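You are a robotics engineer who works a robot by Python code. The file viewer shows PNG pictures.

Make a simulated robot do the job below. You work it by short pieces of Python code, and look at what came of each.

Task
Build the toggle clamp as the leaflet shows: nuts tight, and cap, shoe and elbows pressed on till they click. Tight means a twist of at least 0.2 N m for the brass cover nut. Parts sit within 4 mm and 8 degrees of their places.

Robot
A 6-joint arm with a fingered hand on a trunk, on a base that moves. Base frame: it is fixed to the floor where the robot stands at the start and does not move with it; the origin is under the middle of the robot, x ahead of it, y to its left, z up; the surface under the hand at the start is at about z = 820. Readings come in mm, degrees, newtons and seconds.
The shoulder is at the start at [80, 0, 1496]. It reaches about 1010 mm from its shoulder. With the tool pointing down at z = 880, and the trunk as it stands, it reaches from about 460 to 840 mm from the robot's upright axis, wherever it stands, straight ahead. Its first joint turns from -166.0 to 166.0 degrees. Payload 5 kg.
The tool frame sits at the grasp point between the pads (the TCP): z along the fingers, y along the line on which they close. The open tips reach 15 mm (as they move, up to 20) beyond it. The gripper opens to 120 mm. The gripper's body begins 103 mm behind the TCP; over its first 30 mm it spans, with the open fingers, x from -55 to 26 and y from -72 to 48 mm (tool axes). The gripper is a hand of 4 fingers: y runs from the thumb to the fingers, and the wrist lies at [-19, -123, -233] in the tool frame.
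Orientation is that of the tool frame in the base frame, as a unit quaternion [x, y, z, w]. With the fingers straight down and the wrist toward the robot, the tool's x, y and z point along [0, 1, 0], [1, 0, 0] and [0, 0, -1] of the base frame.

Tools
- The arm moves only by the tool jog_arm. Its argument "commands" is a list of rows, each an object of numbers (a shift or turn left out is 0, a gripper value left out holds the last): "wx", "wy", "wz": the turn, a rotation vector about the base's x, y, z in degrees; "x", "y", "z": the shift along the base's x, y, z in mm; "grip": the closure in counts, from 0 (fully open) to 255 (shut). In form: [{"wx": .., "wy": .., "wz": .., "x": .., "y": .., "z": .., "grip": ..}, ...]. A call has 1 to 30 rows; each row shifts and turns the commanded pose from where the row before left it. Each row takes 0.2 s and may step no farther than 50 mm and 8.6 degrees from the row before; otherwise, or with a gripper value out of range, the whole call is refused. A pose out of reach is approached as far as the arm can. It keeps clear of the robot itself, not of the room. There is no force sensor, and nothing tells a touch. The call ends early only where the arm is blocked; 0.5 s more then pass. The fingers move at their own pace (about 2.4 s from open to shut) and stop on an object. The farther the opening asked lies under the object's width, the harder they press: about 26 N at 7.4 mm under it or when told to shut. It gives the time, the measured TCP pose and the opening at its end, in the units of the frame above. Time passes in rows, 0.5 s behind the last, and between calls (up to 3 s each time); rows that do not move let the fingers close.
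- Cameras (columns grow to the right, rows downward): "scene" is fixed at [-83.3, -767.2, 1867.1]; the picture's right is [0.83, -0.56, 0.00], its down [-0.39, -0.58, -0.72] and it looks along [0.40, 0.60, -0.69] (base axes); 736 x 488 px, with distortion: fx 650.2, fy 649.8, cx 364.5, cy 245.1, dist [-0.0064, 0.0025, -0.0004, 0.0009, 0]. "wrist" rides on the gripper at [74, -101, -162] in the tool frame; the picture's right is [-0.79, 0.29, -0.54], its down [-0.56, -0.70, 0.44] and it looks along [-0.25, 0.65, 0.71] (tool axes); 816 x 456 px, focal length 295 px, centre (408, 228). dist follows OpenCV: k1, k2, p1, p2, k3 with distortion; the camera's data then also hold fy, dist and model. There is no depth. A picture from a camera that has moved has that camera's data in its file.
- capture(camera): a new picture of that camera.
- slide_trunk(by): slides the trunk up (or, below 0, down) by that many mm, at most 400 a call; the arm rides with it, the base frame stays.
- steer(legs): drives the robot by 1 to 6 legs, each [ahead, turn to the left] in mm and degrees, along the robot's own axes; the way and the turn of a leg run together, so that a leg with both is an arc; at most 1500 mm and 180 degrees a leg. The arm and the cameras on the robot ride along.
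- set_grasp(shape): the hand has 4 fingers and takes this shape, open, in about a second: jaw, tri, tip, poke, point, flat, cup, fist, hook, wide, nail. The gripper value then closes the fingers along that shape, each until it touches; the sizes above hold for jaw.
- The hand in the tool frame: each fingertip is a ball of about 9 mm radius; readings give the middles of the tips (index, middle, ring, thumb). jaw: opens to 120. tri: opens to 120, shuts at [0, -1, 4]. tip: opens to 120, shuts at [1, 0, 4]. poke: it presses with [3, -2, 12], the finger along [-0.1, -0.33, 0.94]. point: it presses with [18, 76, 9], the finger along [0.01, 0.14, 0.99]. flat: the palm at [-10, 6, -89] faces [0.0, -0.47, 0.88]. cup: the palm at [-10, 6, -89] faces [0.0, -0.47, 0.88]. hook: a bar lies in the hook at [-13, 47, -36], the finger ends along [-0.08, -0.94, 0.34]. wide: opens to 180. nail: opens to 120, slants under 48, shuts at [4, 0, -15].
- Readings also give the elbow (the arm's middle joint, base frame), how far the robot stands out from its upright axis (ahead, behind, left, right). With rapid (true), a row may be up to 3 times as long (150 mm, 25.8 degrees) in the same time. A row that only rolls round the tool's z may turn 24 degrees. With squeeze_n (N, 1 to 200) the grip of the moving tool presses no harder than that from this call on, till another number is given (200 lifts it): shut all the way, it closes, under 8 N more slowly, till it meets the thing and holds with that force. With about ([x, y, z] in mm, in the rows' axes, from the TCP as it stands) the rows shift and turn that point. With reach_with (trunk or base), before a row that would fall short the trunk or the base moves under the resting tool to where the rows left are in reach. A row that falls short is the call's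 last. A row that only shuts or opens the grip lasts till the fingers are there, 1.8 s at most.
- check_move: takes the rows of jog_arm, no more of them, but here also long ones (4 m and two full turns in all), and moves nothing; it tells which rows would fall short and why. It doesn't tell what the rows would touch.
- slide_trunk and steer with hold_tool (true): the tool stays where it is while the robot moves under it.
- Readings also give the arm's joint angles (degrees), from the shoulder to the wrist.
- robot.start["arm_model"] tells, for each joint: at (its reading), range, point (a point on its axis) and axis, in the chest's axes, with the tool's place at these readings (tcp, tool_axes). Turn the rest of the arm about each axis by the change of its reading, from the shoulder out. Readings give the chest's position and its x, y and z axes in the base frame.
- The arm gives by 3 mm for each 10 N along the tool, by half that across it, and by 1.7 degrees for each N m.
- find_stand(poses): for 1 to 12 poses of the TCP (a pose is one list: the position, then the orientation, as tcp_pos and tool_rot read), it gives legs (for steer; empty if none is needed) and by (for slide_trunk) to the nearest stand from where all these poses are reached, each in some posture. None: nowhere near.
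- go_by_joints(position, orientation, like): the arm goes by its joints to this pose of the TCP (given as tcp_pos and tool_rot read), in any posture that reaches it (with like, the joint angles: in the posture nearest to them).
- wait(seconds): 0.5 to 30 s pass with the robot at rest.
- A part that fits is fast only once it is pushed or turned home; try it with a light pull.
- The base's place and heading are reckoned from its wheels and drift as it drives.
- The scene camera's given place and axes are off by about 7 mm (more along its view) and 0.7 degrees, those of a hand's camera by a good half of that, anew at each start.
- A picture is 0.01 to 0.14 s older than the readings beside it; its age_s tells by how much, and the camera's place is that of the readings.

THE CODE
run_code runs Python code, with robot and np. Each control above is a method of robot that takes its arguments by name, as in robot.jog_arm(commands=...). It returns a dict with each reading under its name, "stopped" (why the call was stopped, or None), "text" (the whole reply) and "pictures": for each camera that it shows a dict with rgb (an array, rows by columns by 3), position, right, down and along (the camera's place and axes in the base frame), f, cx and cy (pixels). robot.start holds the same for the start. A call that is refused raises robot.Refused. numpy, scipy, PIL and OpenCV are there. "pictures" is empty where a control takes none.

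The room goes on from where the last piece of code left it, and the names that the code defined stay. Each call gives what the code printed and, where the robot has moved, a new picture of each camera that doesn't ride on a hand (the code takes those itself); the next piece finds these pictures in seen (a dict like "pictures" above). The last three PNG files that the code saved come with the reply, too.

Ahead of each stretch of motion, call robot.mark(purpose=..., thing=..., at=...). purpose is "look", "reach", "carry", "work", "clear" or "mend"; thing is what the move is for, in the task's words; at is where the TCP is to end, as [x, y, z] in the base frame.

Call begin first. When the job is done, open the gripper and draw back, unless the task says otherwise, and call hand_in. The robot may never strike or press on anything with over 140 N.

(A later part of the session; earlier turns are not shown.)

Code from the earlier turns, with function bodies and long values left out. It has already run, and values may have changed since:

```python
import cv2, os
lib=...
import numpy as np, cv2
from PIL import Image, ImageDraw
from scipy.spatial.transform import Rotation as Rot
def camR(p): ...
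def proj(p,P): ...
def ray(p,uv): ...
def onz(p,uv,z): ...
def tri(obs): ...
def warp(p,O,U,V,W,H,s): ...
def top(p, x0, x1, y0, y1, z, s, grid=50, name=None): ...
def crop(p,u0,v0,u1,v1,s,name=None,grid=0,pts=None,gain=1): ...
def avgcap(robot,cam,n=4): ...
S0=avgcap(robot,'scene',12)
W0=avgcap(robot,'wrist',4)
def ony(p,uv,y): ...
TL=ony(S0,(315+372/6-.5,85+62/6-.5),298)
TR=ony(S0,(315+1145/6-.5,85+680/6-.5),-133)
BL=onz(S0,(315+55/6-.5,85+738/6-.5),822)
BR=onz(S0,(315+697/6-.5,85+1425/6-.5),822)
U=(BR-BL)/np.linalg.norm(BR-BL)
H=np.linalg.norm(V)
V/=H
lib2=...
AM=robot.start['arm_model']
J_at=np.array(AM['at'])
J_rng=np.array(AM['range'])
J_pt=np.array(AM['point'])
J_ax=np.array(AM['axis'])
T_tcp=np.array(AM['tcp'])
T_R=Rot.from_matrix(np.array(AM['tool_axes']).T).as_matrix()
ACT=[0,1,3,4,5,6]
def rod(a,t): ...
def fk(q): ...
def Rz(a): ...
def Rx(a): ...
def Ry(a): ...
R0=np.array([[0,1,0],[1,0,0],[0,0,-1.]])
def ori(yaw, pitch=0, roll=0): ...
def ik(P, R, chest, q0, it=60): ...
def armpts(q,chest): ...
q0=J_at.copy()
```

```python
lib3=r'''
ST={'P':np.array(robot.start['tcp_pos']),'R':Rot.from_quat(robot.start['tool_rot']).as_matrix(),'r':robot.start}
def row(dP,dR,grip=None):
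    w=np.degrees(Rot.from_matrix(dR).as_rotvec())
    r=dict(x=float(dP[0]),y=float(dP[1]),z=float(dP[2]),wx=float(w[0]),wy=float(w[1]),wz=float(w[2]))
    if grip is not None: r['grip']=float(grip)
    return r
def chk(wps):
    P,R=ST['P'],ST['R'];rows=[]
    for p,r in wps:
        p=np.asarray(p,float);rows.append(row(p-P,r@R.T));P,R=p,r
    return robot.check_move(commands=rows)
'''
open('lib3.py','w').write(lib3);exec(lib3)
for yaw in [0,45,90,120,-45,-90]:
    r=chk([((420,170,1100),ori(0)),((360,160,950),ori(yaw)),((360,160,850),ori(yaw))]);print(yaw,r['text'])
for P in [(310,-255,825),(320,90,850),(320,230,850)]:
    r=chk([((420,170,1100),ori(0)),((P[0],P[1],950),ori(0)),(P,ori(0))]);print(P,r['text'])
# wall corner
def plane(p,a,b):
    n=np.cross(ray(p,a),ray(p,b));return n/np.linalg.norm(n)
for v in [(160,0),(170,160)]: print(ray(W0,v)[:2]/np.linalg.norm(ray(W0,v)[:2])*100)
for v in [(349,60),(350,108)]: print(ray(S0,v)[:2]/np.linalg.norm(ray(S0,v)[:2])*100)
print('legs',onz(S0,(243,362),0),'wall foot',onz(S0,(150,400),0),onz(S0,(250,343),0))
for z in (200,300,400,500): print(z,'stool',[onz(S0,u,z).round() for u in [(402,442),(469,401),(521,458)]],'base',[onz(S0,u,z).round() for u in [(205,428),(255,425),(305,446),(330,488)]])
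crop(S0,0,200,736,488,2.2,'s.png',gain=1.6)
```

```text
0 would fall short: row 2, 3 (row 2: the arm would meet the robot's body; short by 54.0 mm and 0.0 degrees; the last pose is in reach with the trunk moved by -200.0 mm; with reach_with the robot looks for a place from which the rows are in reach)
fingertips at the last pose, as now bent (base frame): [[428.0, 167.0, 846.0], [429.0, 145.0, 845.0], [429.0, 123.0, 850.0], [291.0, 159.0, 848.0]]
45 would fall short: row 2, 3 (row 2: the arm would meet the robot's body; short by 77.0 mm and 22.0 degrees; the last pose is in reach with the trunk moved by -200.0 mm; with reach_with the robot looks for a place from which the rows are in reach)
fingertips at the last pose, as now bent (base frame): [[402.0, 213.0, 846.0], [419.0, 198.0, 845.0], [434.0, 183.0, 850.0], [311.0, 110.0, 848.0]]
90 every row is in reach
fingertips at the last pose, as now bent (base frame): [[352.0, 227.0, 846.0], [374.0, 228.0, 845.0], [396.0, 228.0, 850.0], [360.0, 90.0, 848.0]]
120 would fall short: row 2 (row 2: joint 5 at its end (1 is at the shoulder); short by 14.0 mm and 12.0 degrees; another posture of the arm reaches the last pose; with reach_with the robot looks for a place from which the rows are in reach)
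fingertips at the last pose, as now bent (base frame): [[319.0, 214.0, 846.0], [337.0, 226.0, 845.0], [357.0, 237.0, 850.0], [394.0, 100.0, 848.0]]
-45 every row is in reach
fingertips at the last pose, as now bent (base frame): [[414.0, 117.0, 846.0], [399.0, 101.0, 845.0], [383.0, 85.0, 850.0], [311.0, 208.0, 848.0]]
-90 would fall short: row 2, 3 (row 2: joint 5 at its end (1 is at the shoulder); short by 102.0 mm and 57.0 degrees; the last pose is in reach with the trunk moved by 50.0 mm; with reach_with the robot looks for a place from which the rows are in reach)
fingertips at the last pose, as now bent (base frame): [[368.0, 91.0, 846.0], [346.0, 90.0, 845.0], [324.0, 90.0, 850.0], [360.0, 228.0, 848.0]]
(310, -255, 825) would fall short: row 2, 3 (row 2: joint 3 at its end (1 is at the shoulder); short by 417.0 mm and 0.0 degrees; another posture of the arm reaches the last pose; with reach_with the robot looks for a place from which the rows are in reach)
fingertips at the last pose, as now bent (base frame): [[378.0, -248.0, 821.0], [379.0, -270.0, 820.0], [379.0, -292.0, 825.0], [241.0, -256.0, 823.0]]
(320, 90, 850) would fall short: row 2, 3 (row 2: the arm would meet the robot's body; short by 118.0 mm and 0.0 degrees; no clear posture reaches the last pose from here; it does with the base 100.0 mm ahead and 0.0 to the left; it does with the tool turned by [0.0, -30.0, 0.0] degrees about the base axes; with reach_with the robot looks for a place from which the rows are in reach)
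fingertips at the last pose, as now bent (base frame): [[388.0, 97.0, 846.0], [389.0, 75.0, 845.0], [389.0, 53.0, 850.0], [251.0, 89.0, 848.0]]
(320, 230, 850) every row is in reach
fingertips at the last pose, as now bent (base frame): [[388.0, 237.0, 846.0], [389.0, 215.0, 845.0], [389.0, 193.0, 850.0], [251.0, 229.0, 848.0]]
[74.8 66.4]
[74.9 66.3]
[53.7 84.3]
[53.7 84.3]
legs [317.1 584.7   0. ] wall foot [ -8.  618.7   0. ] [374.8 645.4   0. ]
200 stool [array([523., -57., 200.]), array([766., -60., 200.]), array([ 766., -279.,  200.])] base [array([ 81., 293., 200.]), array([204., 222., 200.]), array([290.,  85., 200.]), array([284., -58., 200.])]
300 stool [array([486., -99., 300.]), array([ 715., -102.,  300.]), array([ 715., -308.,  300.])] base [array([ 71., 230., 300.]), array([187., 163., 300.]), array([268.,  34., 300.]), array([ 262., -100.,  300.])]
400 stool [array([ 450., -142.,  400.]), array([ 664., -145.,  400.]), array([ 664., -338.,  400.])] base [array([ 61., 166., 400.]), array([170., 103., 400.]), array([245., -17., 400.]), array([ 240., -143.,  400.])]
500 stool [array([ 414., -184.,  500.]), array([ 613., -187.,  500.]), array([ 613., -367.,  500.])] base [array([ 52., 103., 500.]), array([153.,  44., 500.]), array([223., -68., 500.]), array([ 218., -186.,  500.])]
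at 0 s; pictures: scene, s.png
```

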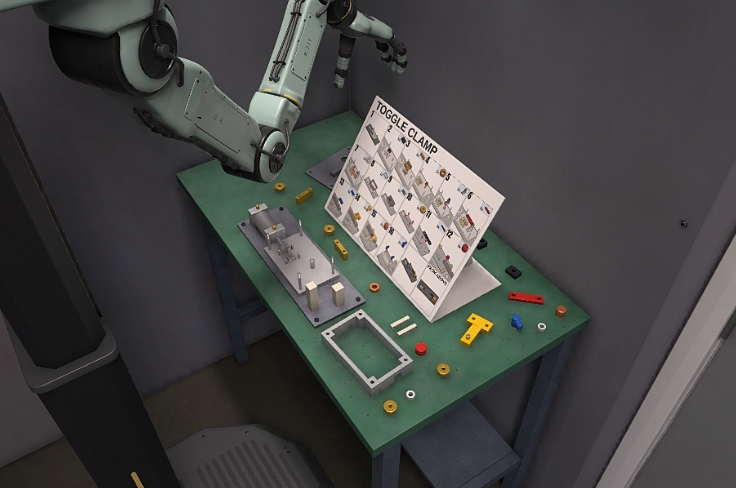

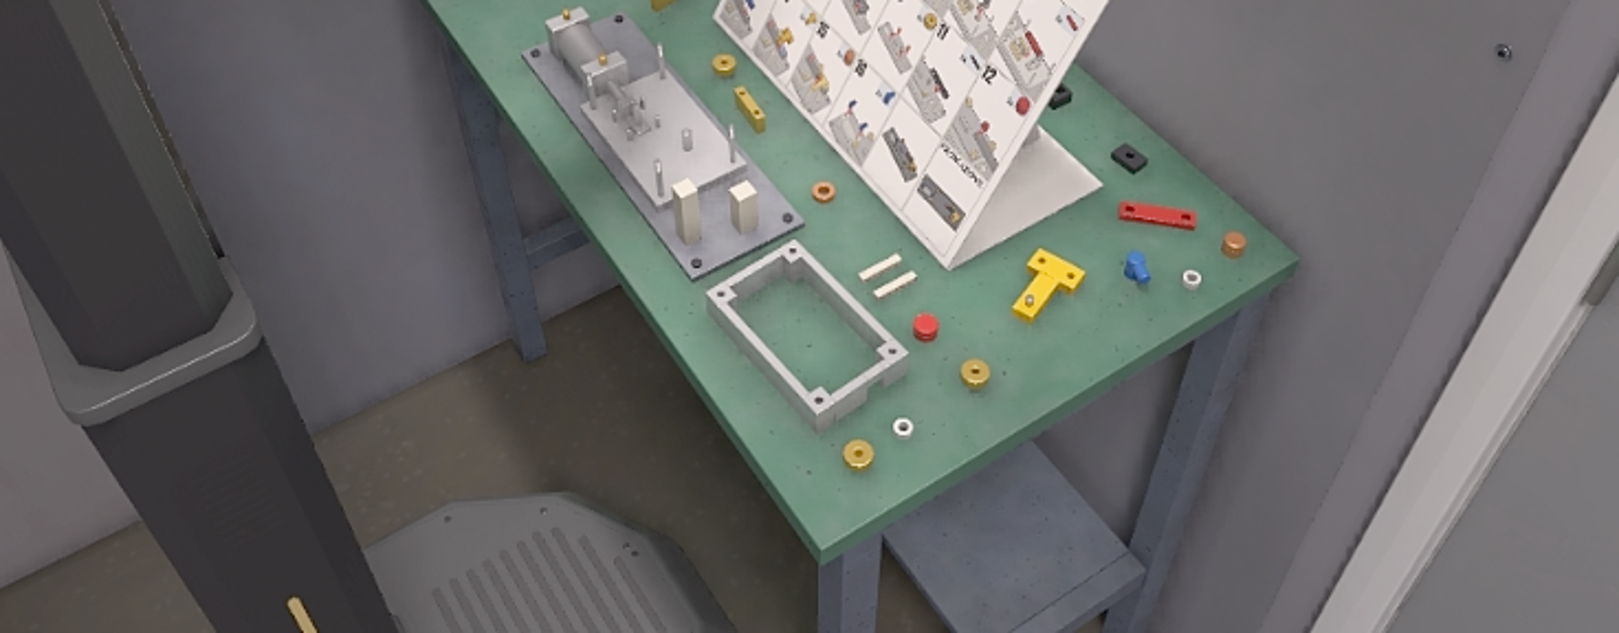

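```python
lib4=r'''
from scipy.spatial.transform import Slerp
from scipy.ndimage import gaussian_filter1d
import pickle
ENV=dict(lb=np.array([500,822.]),lt=np.array([652,1084.]),ly=(-162,290),wallx=812,wally=620,tz=820)
def chest_now():
    r=ST['r'];a=np.array(r['chest axes'])[0]
    return np.r_[r['chest position'],np.degrees(np.arctan2(a[1],a[0]))]
def seg(a,b,r,n=7): return [(a+(b-a)*t,r) for t in np.linspace(0,1,n)]
def body(q,chest,P,R,op=40):
    a=armpts(q,chest);T=lambda v:P+R@np.array(v,float)
    h=op/2+9
    return {'upper':seg(a[1],a[3],55),'fore':seg(a[4],a[5],42,14)+seg(a[3],a[4],52,3),
      'hand':seg(a[5],T([-19,-81,-177]),40,3)+seg(T([-19,-81,-177]),T([-15,10,-110]),40,4),
      'cam':[(T([74,-101,-162]),28)],
      'fing':seg(T([5,50,-75]),T([5,h,-4]),12,5)+seg(T([-36,50,-75]),T([-36,30,-35]),13,3)+seg(T([0,-50,-90]),T([0,-h,-4]),13,5)}
def dleaf(X):
    a,b=ENV['lb'],ENV['lt'];p=X[[0,2]];t=np.clip((p-a)@(b-a)/((b-a)@(b-a)),0,1)
    d=np.linalg.norm(p-a-t*(b-a));dy=max(ENV['ly'][0]-X[1],X[1]-ENV['ly'][1],0)
    return np.hypot(d,dy)
def dtable(X):
    return np.linalg.norm([max(235-X[0],0),max(-330-X[1],0),max(X[2]-ENV['tz'],0)])
def clear(q,chest,P,R,op=40):
    B=body(q,chest,P,R,op);o={}
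    o['leaf']=min((dleaf(X)-r,k) for k in B for X,r in B[k])
    o['wall']=min((min(ENV['wallx']-X[0],ENV['wally']-X[1])-r,k) for k in B for X,r in B[k])
    o['table']=min((dtable(X)-r,k) for k in B if k!='fing' for X,r in B[k])
    return o
def path(wps,v=200,w=36,blend=25,start=None,ease=True):
    # wps: list of (P,R[,grip]); v mm/s, w deg/s. returns poses at 0.2 s
    P0,Rs=(ST['P'],ST['R']) if start is None else start
    Ps=[np.array(P0,float)]+[np.array(x[0],float) for x in wps];Rr=[Rs]+[x[1] for x in wps]
    vs=np.broadcast_to(v,len(wps))
    dt=[max(np.linalg.norm(Ps[i+1]-Ps[i])/vs[i],np.degrees(Rot.from_matrix(Rr[i+1]@Rr[i].T).magnitude())/w,1e-3) for i in range(len(wps))]
    T=np.r_[0,np.cumsum(dt)];sg=0.12 if ease else 0.01;pad=2*sg
    tt=np.arange(-pad,T[-1]+pad+.005,.01);tc=np.clip(tt,0,T[-1])
    Pp=np.stack([np.interp(tc,T,[p[k] for p in Ps]) for k in range(3)],1)
    Q=Slerp(T,Rot.from_matrix(np.array(Rr)))(tc).as_quat()
    for i in range(1,len(Q)):
        if Q[i]@Q[i-1]<0:Q[i]*=-1
    Pp=gaussian_filter1d(Pp,sg/.01,axis=0,mode='nearest',truncate=2);Q=gaussian_filter1d(Q,sg/.01,axis=0,mode='nearest',truncate=2)
    n=max(1,int(np.ceil((tt[-1]-tt[0]-(0.16 if ease else 0))/.2)))
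    t0,t1=(tt[0]+.08,tt[-1]-.08) if ease else (tt[0],tt[-1])
    ts=np.linspace(t0,t1,n+1)[1:];out=[]
    for t in ts:
        i=min(int(round((t-tt[0])/.01)),len(tt)-1);out.append((Pp[i],Rot.from_quat(Q[i]).as_matrix(),np.searchsorted(T,np.clip(t,1e-6,T[-1]))-1))
    out[-1]=(Ps[-1],Rr[-1],len(wps)-1)
    return [(p,r,(wps[min(k,len(wps)-1)][2] if len(wps[min(k,len(wps)-1)])>2 else None)) for p,r,k in out]
def torows(ps):
    P,R=ST['P'],ST['R'];rows=[]
    for p,r,g in ps: rows.append(row(p-P,r@R.T,g));P,R=p,r
    return rows
def sim(ps,op=None,chest=None,q=None,verbose=True):
    chest=chest_now() if chest is None else chest;q=np.array(ST['r']['joint angles']) if q is None else q
    op=ST['r']['opening'] if op is None else op;best={};emax=0
    for i,(p,r,g) in enumerate(ps):
        q,e=ik(p,r,chest,q);emax=max(emax,e)
        for k,v in clear(q,chest,p,r,op).items():
            if k not in best or v[0]<best[k][0]:best[k]=(round(float(v[0])),v[1],i)
    if verbose: print('sim rows',len(ps),'ikerr %.1f'%emax,best,'q',q)
    return best,emax,q
def test(wps,op=None,**k):
    ps=path(wps,**k);sim(ps,op);print(robot.check_move(commands=torows(ps)[:30])['text'].split('\nfingertips')[0]);return ps
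def upd(r,show=True):
    ST['r']=r;Rm=Rot.from_quat(r['tool_rot']).as_matrix()
    ST['Pm']=np.array(r['tcp_pos']);ST['Rm']=Rm
    if show: print('t',r['t'],'tcp',ST['Pm'],'err',ST['Pm']-ST['P'],np.degrees(Rot.from_matrix(Rm@ST['R'].T).as_rotvec()),'open',r['opening'],'q',r['joint angles'],'chest',r['chest position'],'STOP:' if r['stopped'] else '',r['stopped'] or '')
    return r
def run(ps,show=True,**kw):
    for i in range(0,len(ps),30):
        c=ps[i:i+30];r=robot.jog_arm(commands=torows(c),**kw);ST['P'],ST['R']=np.array(c[-1][0],float),c[-1][1]
        upd(r,show)
        if r['stopped']: print(r['text']);raise RuntimeError('stopped')
    return r
def go(wps,v=200,w=36,op=None,minc=8,ease=True,hold=0,**kw):
    ps=path(wps,v=v,w=w,ease=ease);ps+=[ps[-1]]*hold
    b,e,q=sim(ps,op)
    if e>3 or min(x[0] for x in b.values())<minc: raise RuntimeError('unsafe path')
    t=robot.check_move(commands=torows(ps)[:30])['text']
    if not t.startswith('every row'): print(t);raise RuntimeError('reach')
    return run(ps,**kw)
PICS={}
def snap(name,n=4,cam='wrist'):
    p=avgcap(robot,cam,n);p['tcp']=ST['Pm'].copy();p['Rm']=ST['Rm'].copy();p['read']={k:v for k,v in ST['r'].items() if k not in('pictures','text')}
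    PICS[name]=p;os.makedirs('keep',exist_ok=True);pickle.dump(p,open('keep/%s.pkl'%name,'wb'));return p
def show(p,name='w.png',s=2,gain=1): crop(p,0,0,p['rgb'].shape[1],p['rgb'].shape[0],s,name,gain=gain)
'''
open('lib4.py','w').write(lib4);exec(lib4)
upd(robot.start);W0['tcp']=ST['Pm'];W0['Rm']=ST['Rm'];PICS['W0']=W0
print(ST['Rm'].T@(W0['position']-ST['Pm']));print(np.round(camR(W0)@ST['Rm'],4)*1000)
test([((670,260,1140),ori(-60))],op=120)
test([((670,260,1140),ori(-60)),((500,200,1140),ori(-40)),((470,150,1000),ori(-30))],op=120);
```

```text
t 0.0 tcp [ 644.3  310.2 1123.2] err [0. 0. 0.] [0. 0. 0.] open 119.6 q [-33.3, 31.0, 0.0, 99.0, -19.4, -97.4, 25.1] chest [0.9, 1.0, 1495.8]  
[  74.5 -101.3 -160.3]
[[-787.9  288.7 -543.9]
 [-560.9 -701.   440.3]
 [-254.2  652.1  714.2]]
sim rows 10 ikerr 12.0 {'leaf': (56, 'fing', 9), 'wall': (80, 'fing', 3), 'table': (293, 'upper', 0)} q [ -34.9   44.2    0.    76.9  -42.4 -115.    73.5]
every row is in reach
sim rows 19 ikerr 54.5 {'leaf': (49, 'fing', 10), 'wall': (80, 'fing', 3), 'table': (235, 'upper', 15)} q [ -35.4   -1.9    0.   123.5  -34.  -101.8   52.3]
would fall short: row 10, 11, 12, 13, 14 (row 10: joint 5 at its end (1 is at the shoulder); short by 17.0 mm and 1.0 degrees; another posture of the arm reaches the last pose; with reach_with the robot looks for a place from which the rows are in reach)
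at 0 s; pictures: scene
```

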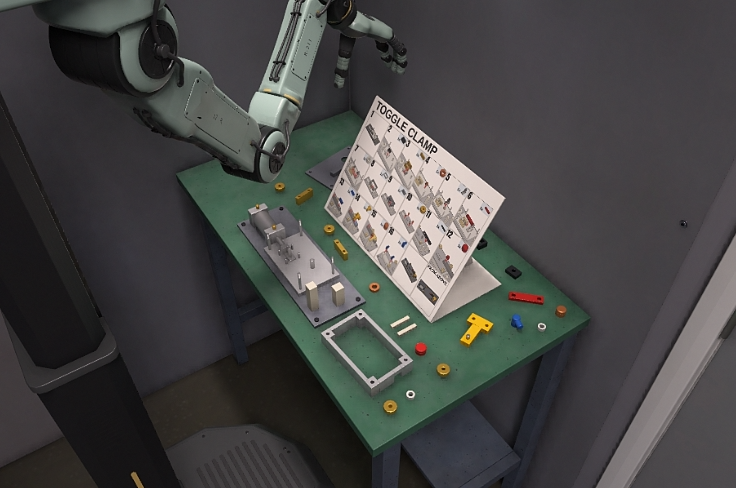

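```python
CAMP=np.array([74.5,-101.3,-160.3]);CAMR=camR(W0)@ST['Rm']
def vcam(P,R):
    M=CAMR@R.T;return dict(position=np.asarray(P,float)+R@CAMP,right=M[0],down=M[1],along=M[2],f=294.7,cx=408,cy=228)
def LP(u,v): # leaflet point; u from left edge, v from top
    t=v/303;return np.array([652+(500-652)*t,272-u,1084+(822-1084)*t])
for P,R in [((690,240,1130),Ry(-5)@ori(-50)),((700,250,1125),ori(-50))]:
    c=vcam(P,R);print(c['position'],proj(c,[(745,y,820) for y in (170,50,-10,-120)]).round().tolist(),ik(P,R,chest_now(),J_at))
for P,R in [((540,140,990),Ry(-10)@ori(-25)),((540,100,1000),Ry(-15)@ori(-30)),((520,60,980),Ry(-15)@ori(-35)),((520,-100,980),Ry(-15)@ori(-35))]:
    c=vcam(P,R);n=np.array([-.865,0,.502]);q,e=ik(P,R,chest_now(),J_at)
    print(P,c['position'],'dist',(c['position']-LP(0,0))@n,q,e,clear(q,chest_now(),np.array(P),R,40)['leaf'])
    for v in (40,165,295): print('   ',proj(c,[LP(u,v) for u in (10,145,285,422)]).round().tolist())
```

```text
[ 668.   365.5 1289. ] [[327.0, 316.0], [385.0, 292.0], [408.0, 283.0], [443.0, 268.0]] (array([ -32.9,   38.5,    0. ,   84.4,  -41.8, -107.7,   65.5]), np.float64(0.0005782167185191297))
[ 692.   375.5 1285.3] [[331.0, 303.0], [388.0, 281.0], [411.0, 272.0], [445.0, 259.0]] (array([ -32.2,   43. ,    0. ,   76.5,  -39. , -108.8,   65.6]), np.float64(0.0007996861370783252))
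(540, 140, 990) [ 452.8  250.3 1137.4] dist 199.14697576860786 [-30.   -2.1   0.  117.5 -34.2 -83.3  50.5] 0.00012298826572933075 (np.float64(18.569615549965047), 'fing')
    [[247.0, 56.0], [444.0, 146.0], [552.0, 195.0], [617.0, 225.0]]
    [[199.0, 262.0], [386.0, 286.0], [497.0, 300.0], [567.0, 309.0]]
    [[163.0, 416.0], [339.0, 401.0], [450.0, 391.0], [522.0, 384.0]]
(540, 100, 1000) [ 449.8  215.2 1141.8] dist 203.94582377782834 [-26.6  -6.    0.  120.9 -36.7 -79.3  54.3] 0.0010806783210573266 (np.float64(26.07327878765966), 'fing')
    [[121.0, 55.0], [376.0, 140.0], [503.0, 183.0], [575.0, 207.0]]
    [[100.0, 294.0], [335.0, 296.0], [462.0, 297.0], [538.0, 298.0]]
    [[84.0, 476.0], [301.0, 427.0], [426.0, 398.0], [504.0, 381.0]]
(520, 60, 980) [ 439.6  179.1 1124.4] dist 203.98774980412503 [-22.8 -10.6   0.  121.9 -36.8 -76.8  57.9] 0.041933915681293475 (np.float64(34.03600257416739), 'fing')
    [[-74.0, -56.0], [311.0, 79.0], [468.0, 134.0], [549.0, 163.0]]
    [[-34.0, 269.0], [284.0, 264.0], [433.0, 262.0], [515.0, 261.0]]
    [[-8.0, 485.0], [262.0, 410.0], [403.0, 372.0], [485.0, 349.0]]
(520, -100, 980) [ 439.6   19.1 1124.4] dist 203.98774980412503 [  9.7 -13.4   0.  124.3 -14.6 -63.1  29.1] 0.019733546503792623 (np.float64(34.03600257416739), 'fing')
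    [[-8016.0, -2845.0], [-220.0, -107.0], [276.0, 67.0], [449.0, 127.0]]
    [[-2068.0, 296.0], [-140.0, 270.0], [252.0, 265.0], [414.0, 262.0]]
    [[-1127.0, 793.0], [-89.0, 507.0], [234.0, 418.0], [385.0, 376.0]]
at 0 s; pictures: none, as the robot has not moved
```

```python
robot.mark(purpose='look',thing='parts behind the leaflet',at=[700,250,1125])
upd(robot.set_grasp(shape='nail'));print(ST['r']['fingertips'])
go([((700,250,1125),ori(-52))],op=120)
p=snap('behind');show(p);top(p,550,830,-340,420,820,2,name='top.png');print(ST['r']['text'])
```

```text
t 0.9 tcp [ 644.2  310.2 1123.3] err [-0.1  0.   0.1] [0. 0. 0.] open 116.5 q [-33.3, 31.0, 0.0, 99.0, -19.5, -97.4, 25.1] chest [0.8, 1.0, 1495.8]  
[[-0.3, 64.0, 5.2], [-11.6, -4.2, -50.1], [-33.4, -9.2, -63.2], [-0.3, -69.6, 2.4]]
sim rows 9 ikerr 0.0 {'leaf': (34, 'fing', 7), 'wall': (54, 'fing', 8), 'table': (293, 'upper', 0)} q [ -32.3   43.6    0.    75.3  -39.4 -109.5   67.5]
t 3.2 tcp [ 700.   249.9 1125.4] err [ 0.  -0.1  0.4] [0.  0.  0.1] open 116.5 q [-32.2, 43.7, 0.0, 75.1, -39.4, -109.3, 67.5] chest [0.7, 1.1, 1495.8]  
t: 3.2
tcp_pos: [700.0, 249.9, 1125.4]
tool_rot: [0.945, 0.326, 0.0, 0.0]
opening: 116.5
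shape: nail
fingertips: [[-0.3, 64.0, 5.2], [-12.0, -4.5, -55.9], [-33.7, -8.8, -64.8], [-0.3, -69.6, 2.4]]
joint angles: [-32.2, 43.7, 0.0, 75.1, -39.4, -109.3, 67.5]
elbow: [340.7, 163.9, 1226.6]
joints allow a turn about the tool's z of: [10.0, -180.0]
trunk travel left (down, up): [-775.0, 65.0]
robot x, y, heading: [1.9, -1.9, 0.1]
stands out: [753.0, 296.0, 405.0, 338.0]
chest position: [0.7, 1.1, 1495.8]
chest axes: [[1.0, 0.0, 0.0001], [0.0, 1.0, -0.0002], [-0.0001, 0.0002, 1.0]]
at 3 s; pictures: scene, w.png, top.png
```

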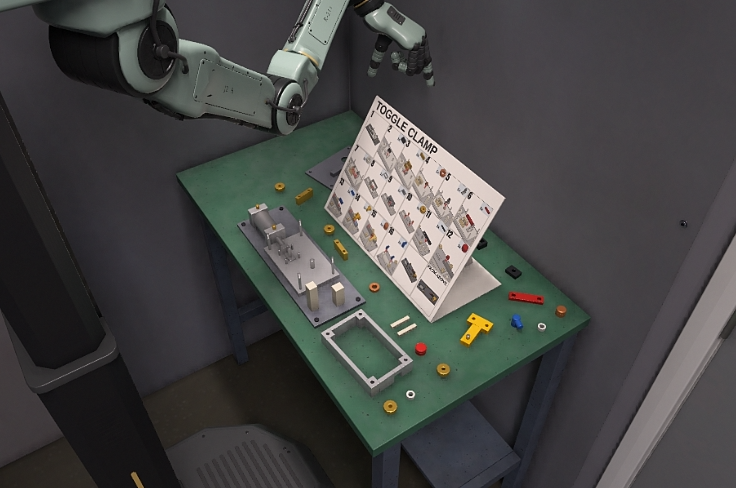

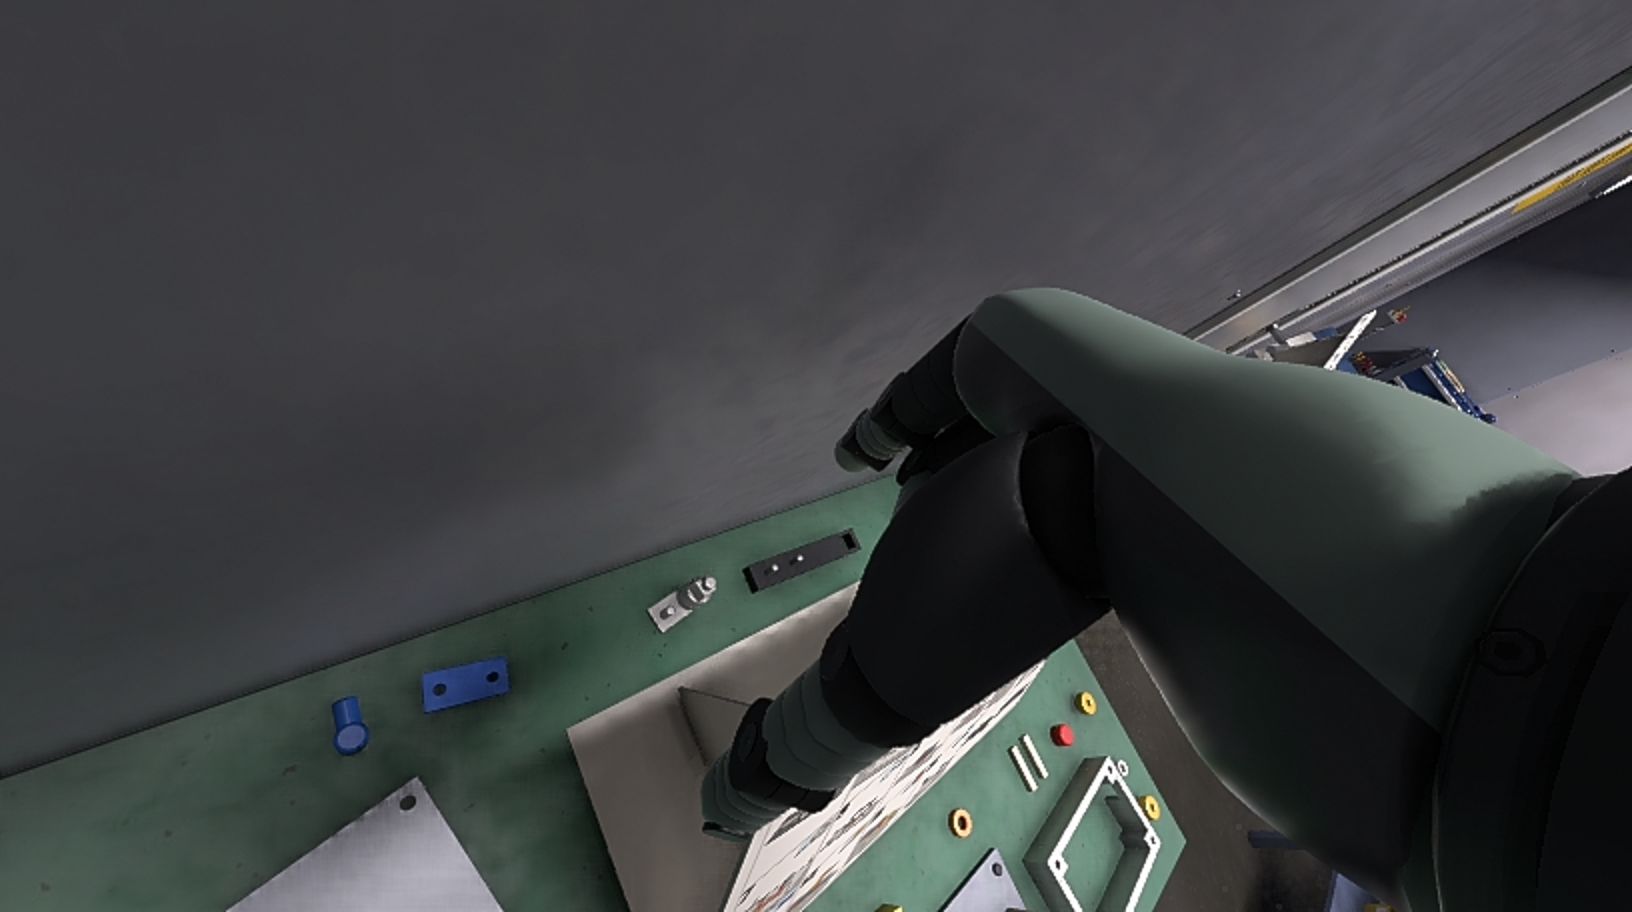

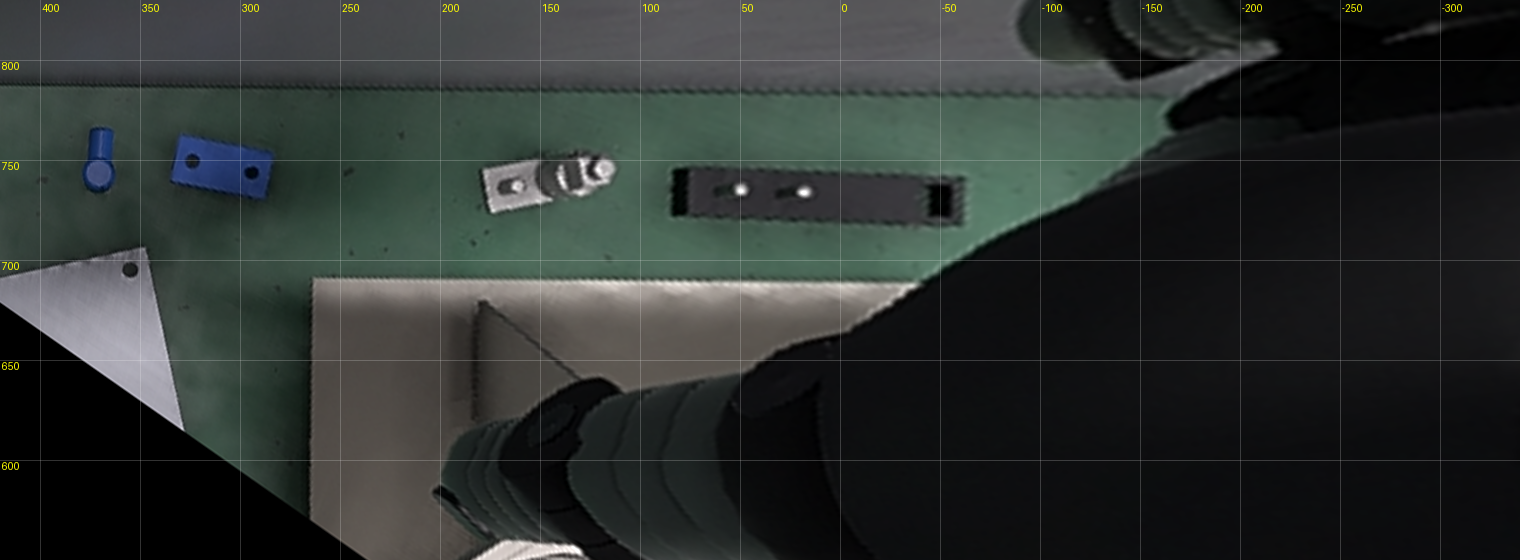

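```python
robot.mark(purpose='look',thing='leaflet',at=[535,125,985])
go([((580,215,1130),Ry(-10)@ori(-35),180),((535,125,985),Ry(-14)@ori(-28),180)],op=60)
p=snap('read1',8);show(p);print(ST['r']['fingertips'])
U=np.array([0,-1,0.]);V=(LP(0,303)-LP(0,0))/303
Image.fromarray(warp(p,LP(-10,-10),U,V,320,325,4.5)).save('leaf.png')
```

```text
sim rows 10 ikerr 0.0 {'leaf': (16, 'fing', 9), 'wall': (76, 'fing', 0), 'table': (227, 'fore', 9)} q [-30.1  -5.5   0.  118.2 -37.6 -79.3  56.1]
t 5.7 tcp [534.  122.7 984.5] err [-1.  -2.3 -0.5] [-0.3  0.2  0.1] open 35.2 q [-30.2, -5.5, 0.0, 118.2, -37.7, -79.4, 55.9] chest [0.9, 0.9, 1495.8]  
[[3.3, 26.6, -15.2], [-11.6, -3.6, -55.5], [-32.9, -8.1, -65.4], [2.7, -27.2, -15.7]]
at 6 s; pictures: scene, w.png, leaf.png
```

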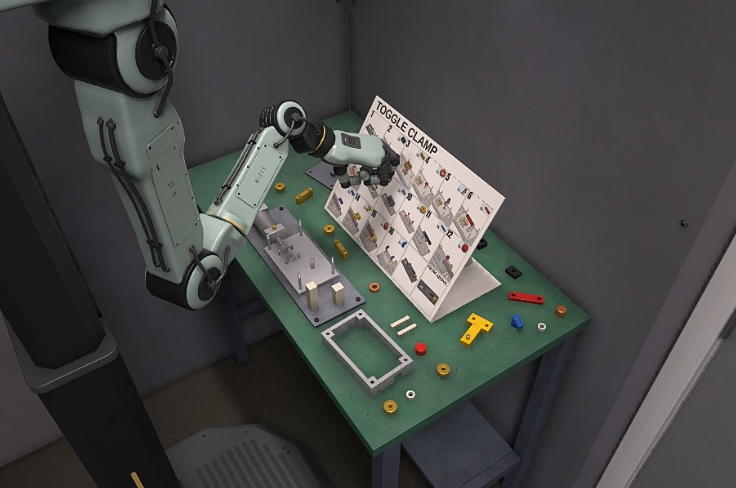

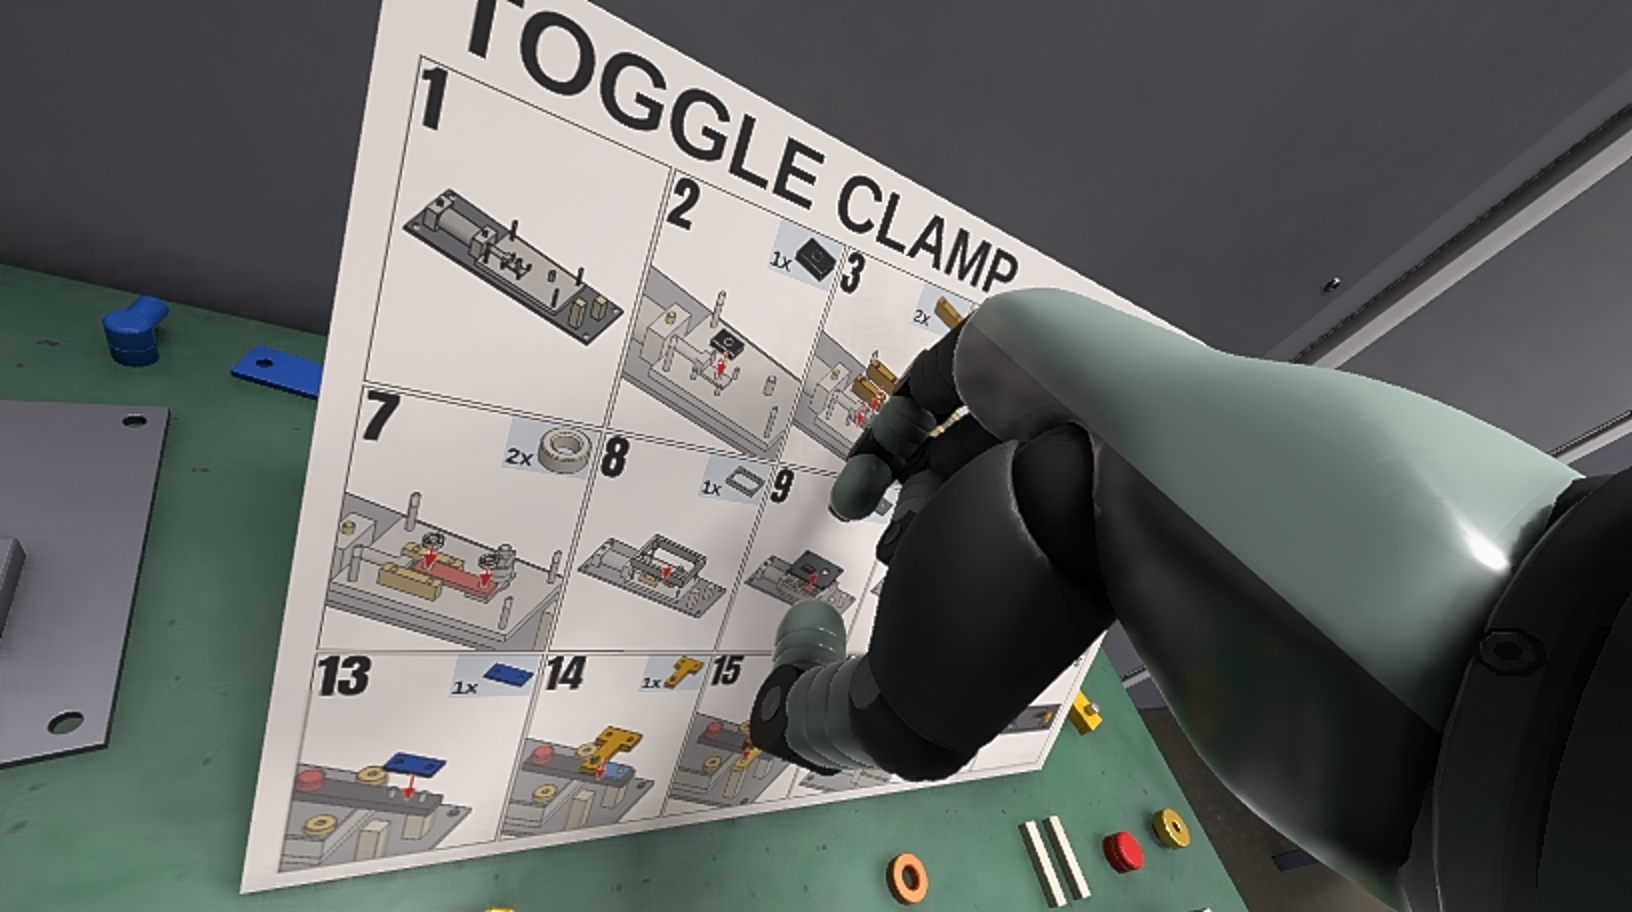

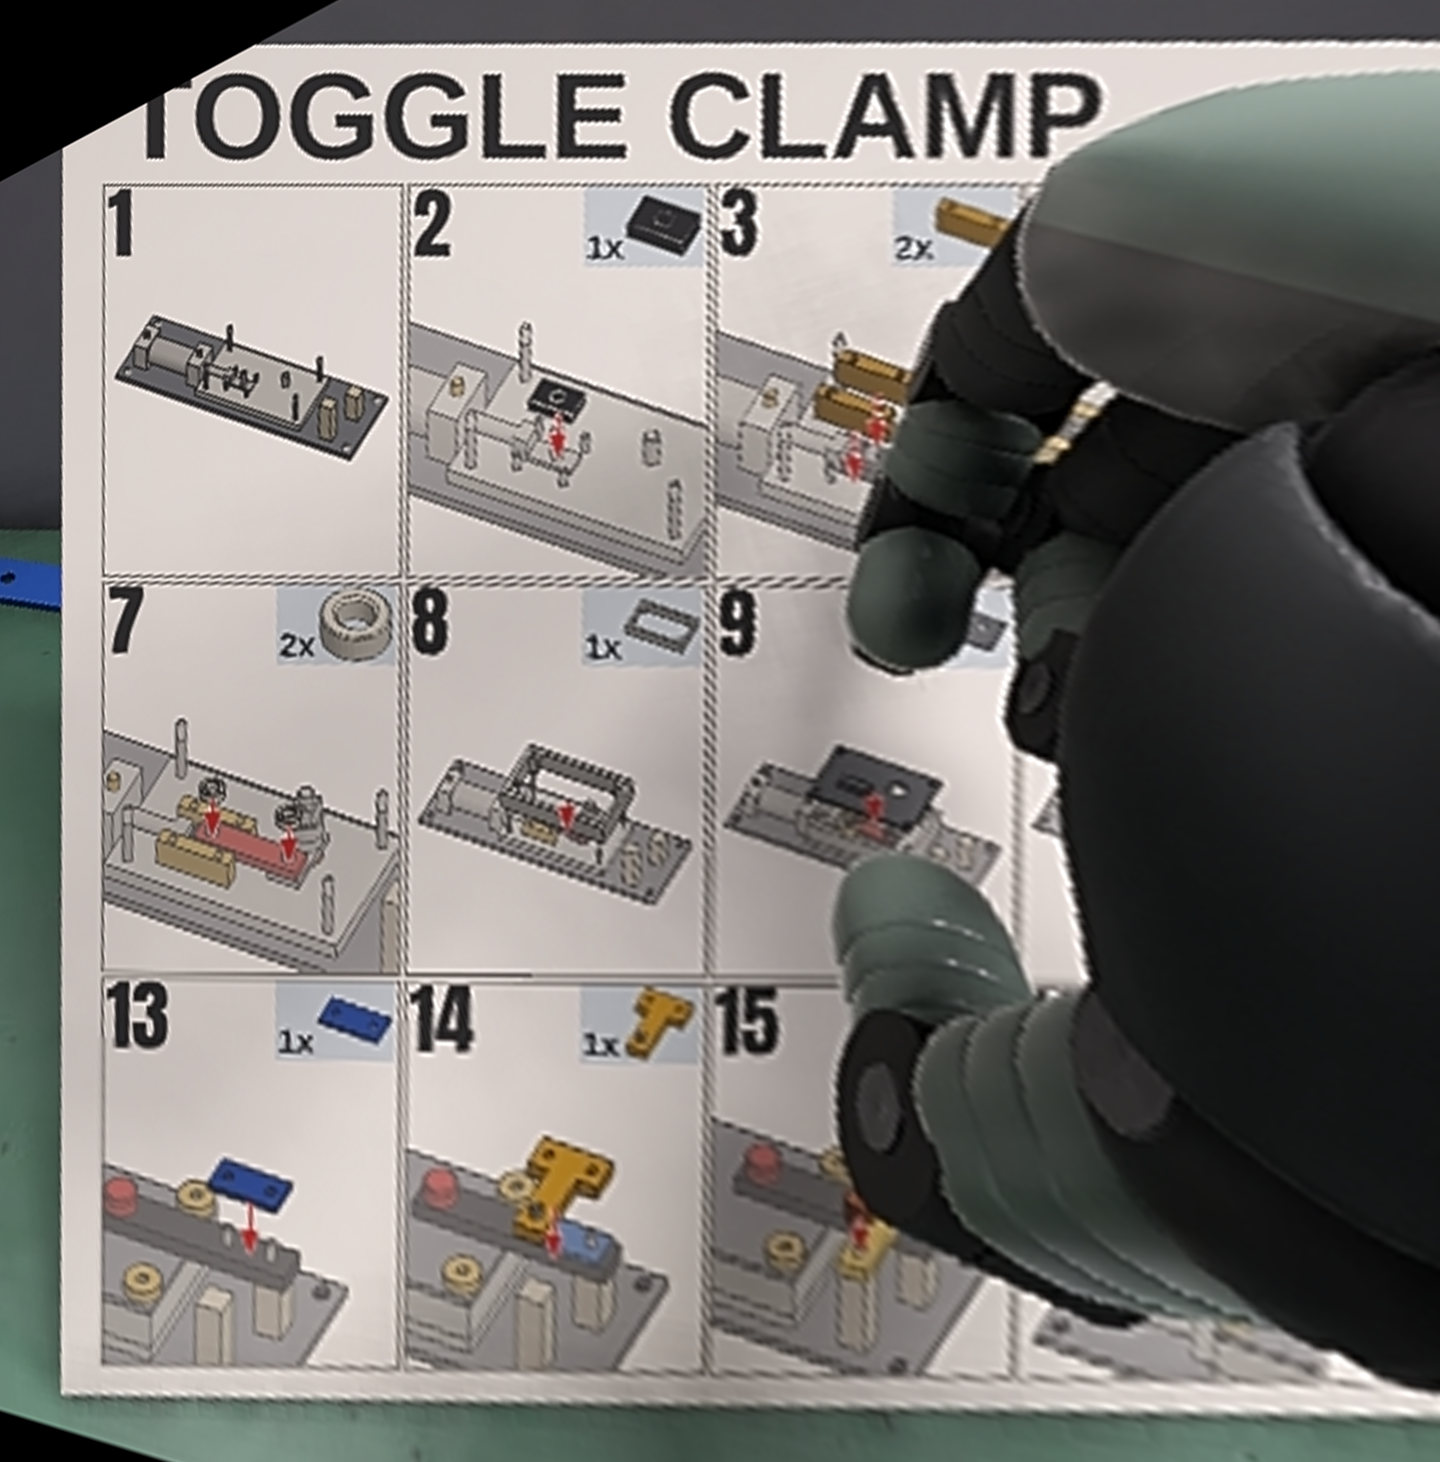

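```python
robot.mark(purpose='look',thing='leaflet',at=[532,-190,985])
go([((532,-40,985),Ry(-14)@ori(-28))],op=40)
p=snap('read2',8);Image.fromarray(warp(p,LP(135,20),U,V,165,290,6)).save('leaf2.png')
go([((532,-185,985),Ry(-14)@ori(-28))],op=40)
p=snap('read3',8);Image.fromarray(warp(p,LP(275,20),U,V,165,290,6)).save('leaf3.png');show(p)
```

```text
sim rows 6 ikerr 0.0 {'leaf': (22, 'fing', 0), 'wall': (238, 'fing', 0), 'table': (228, 'fore', 0)} q [  0.1 -12.3   0.  124.5 -18.  -65.7  30.6]
t 7.4 tcp [531.9 -40.7 984.5] err [-0.1 -0.7 -0.5] [-0.2  0.1  0.4] open 35.2 q [0.0, -12.2, 0.0, 124.4, -18.0, -65.7, 30.3] chest [0.8, 0.9, 1495.8]  
sim rows 6 ikerr 0.0 {'leaf': (25, 'fing', 3), 'wall': (241, 'fing', 0), 'table': (229, 'fore', 5)} q [ 27.4  -7.2   0.  119.9   4.8 -63.2   2.7]
t 9.1 tcp [ 531.3 -185.3  985.4] err [-0.7 -0.3  0.4] [-0.3  0.   0.2] open 35.2 q [27.3, -7.1, 0.0, 119.9, 4.8, -63.2, 2.5] chest [0.7, 0.9, 1495.8]
at 9 s; pictures: scene, leaf2.png, leaf3.png, w.png
```

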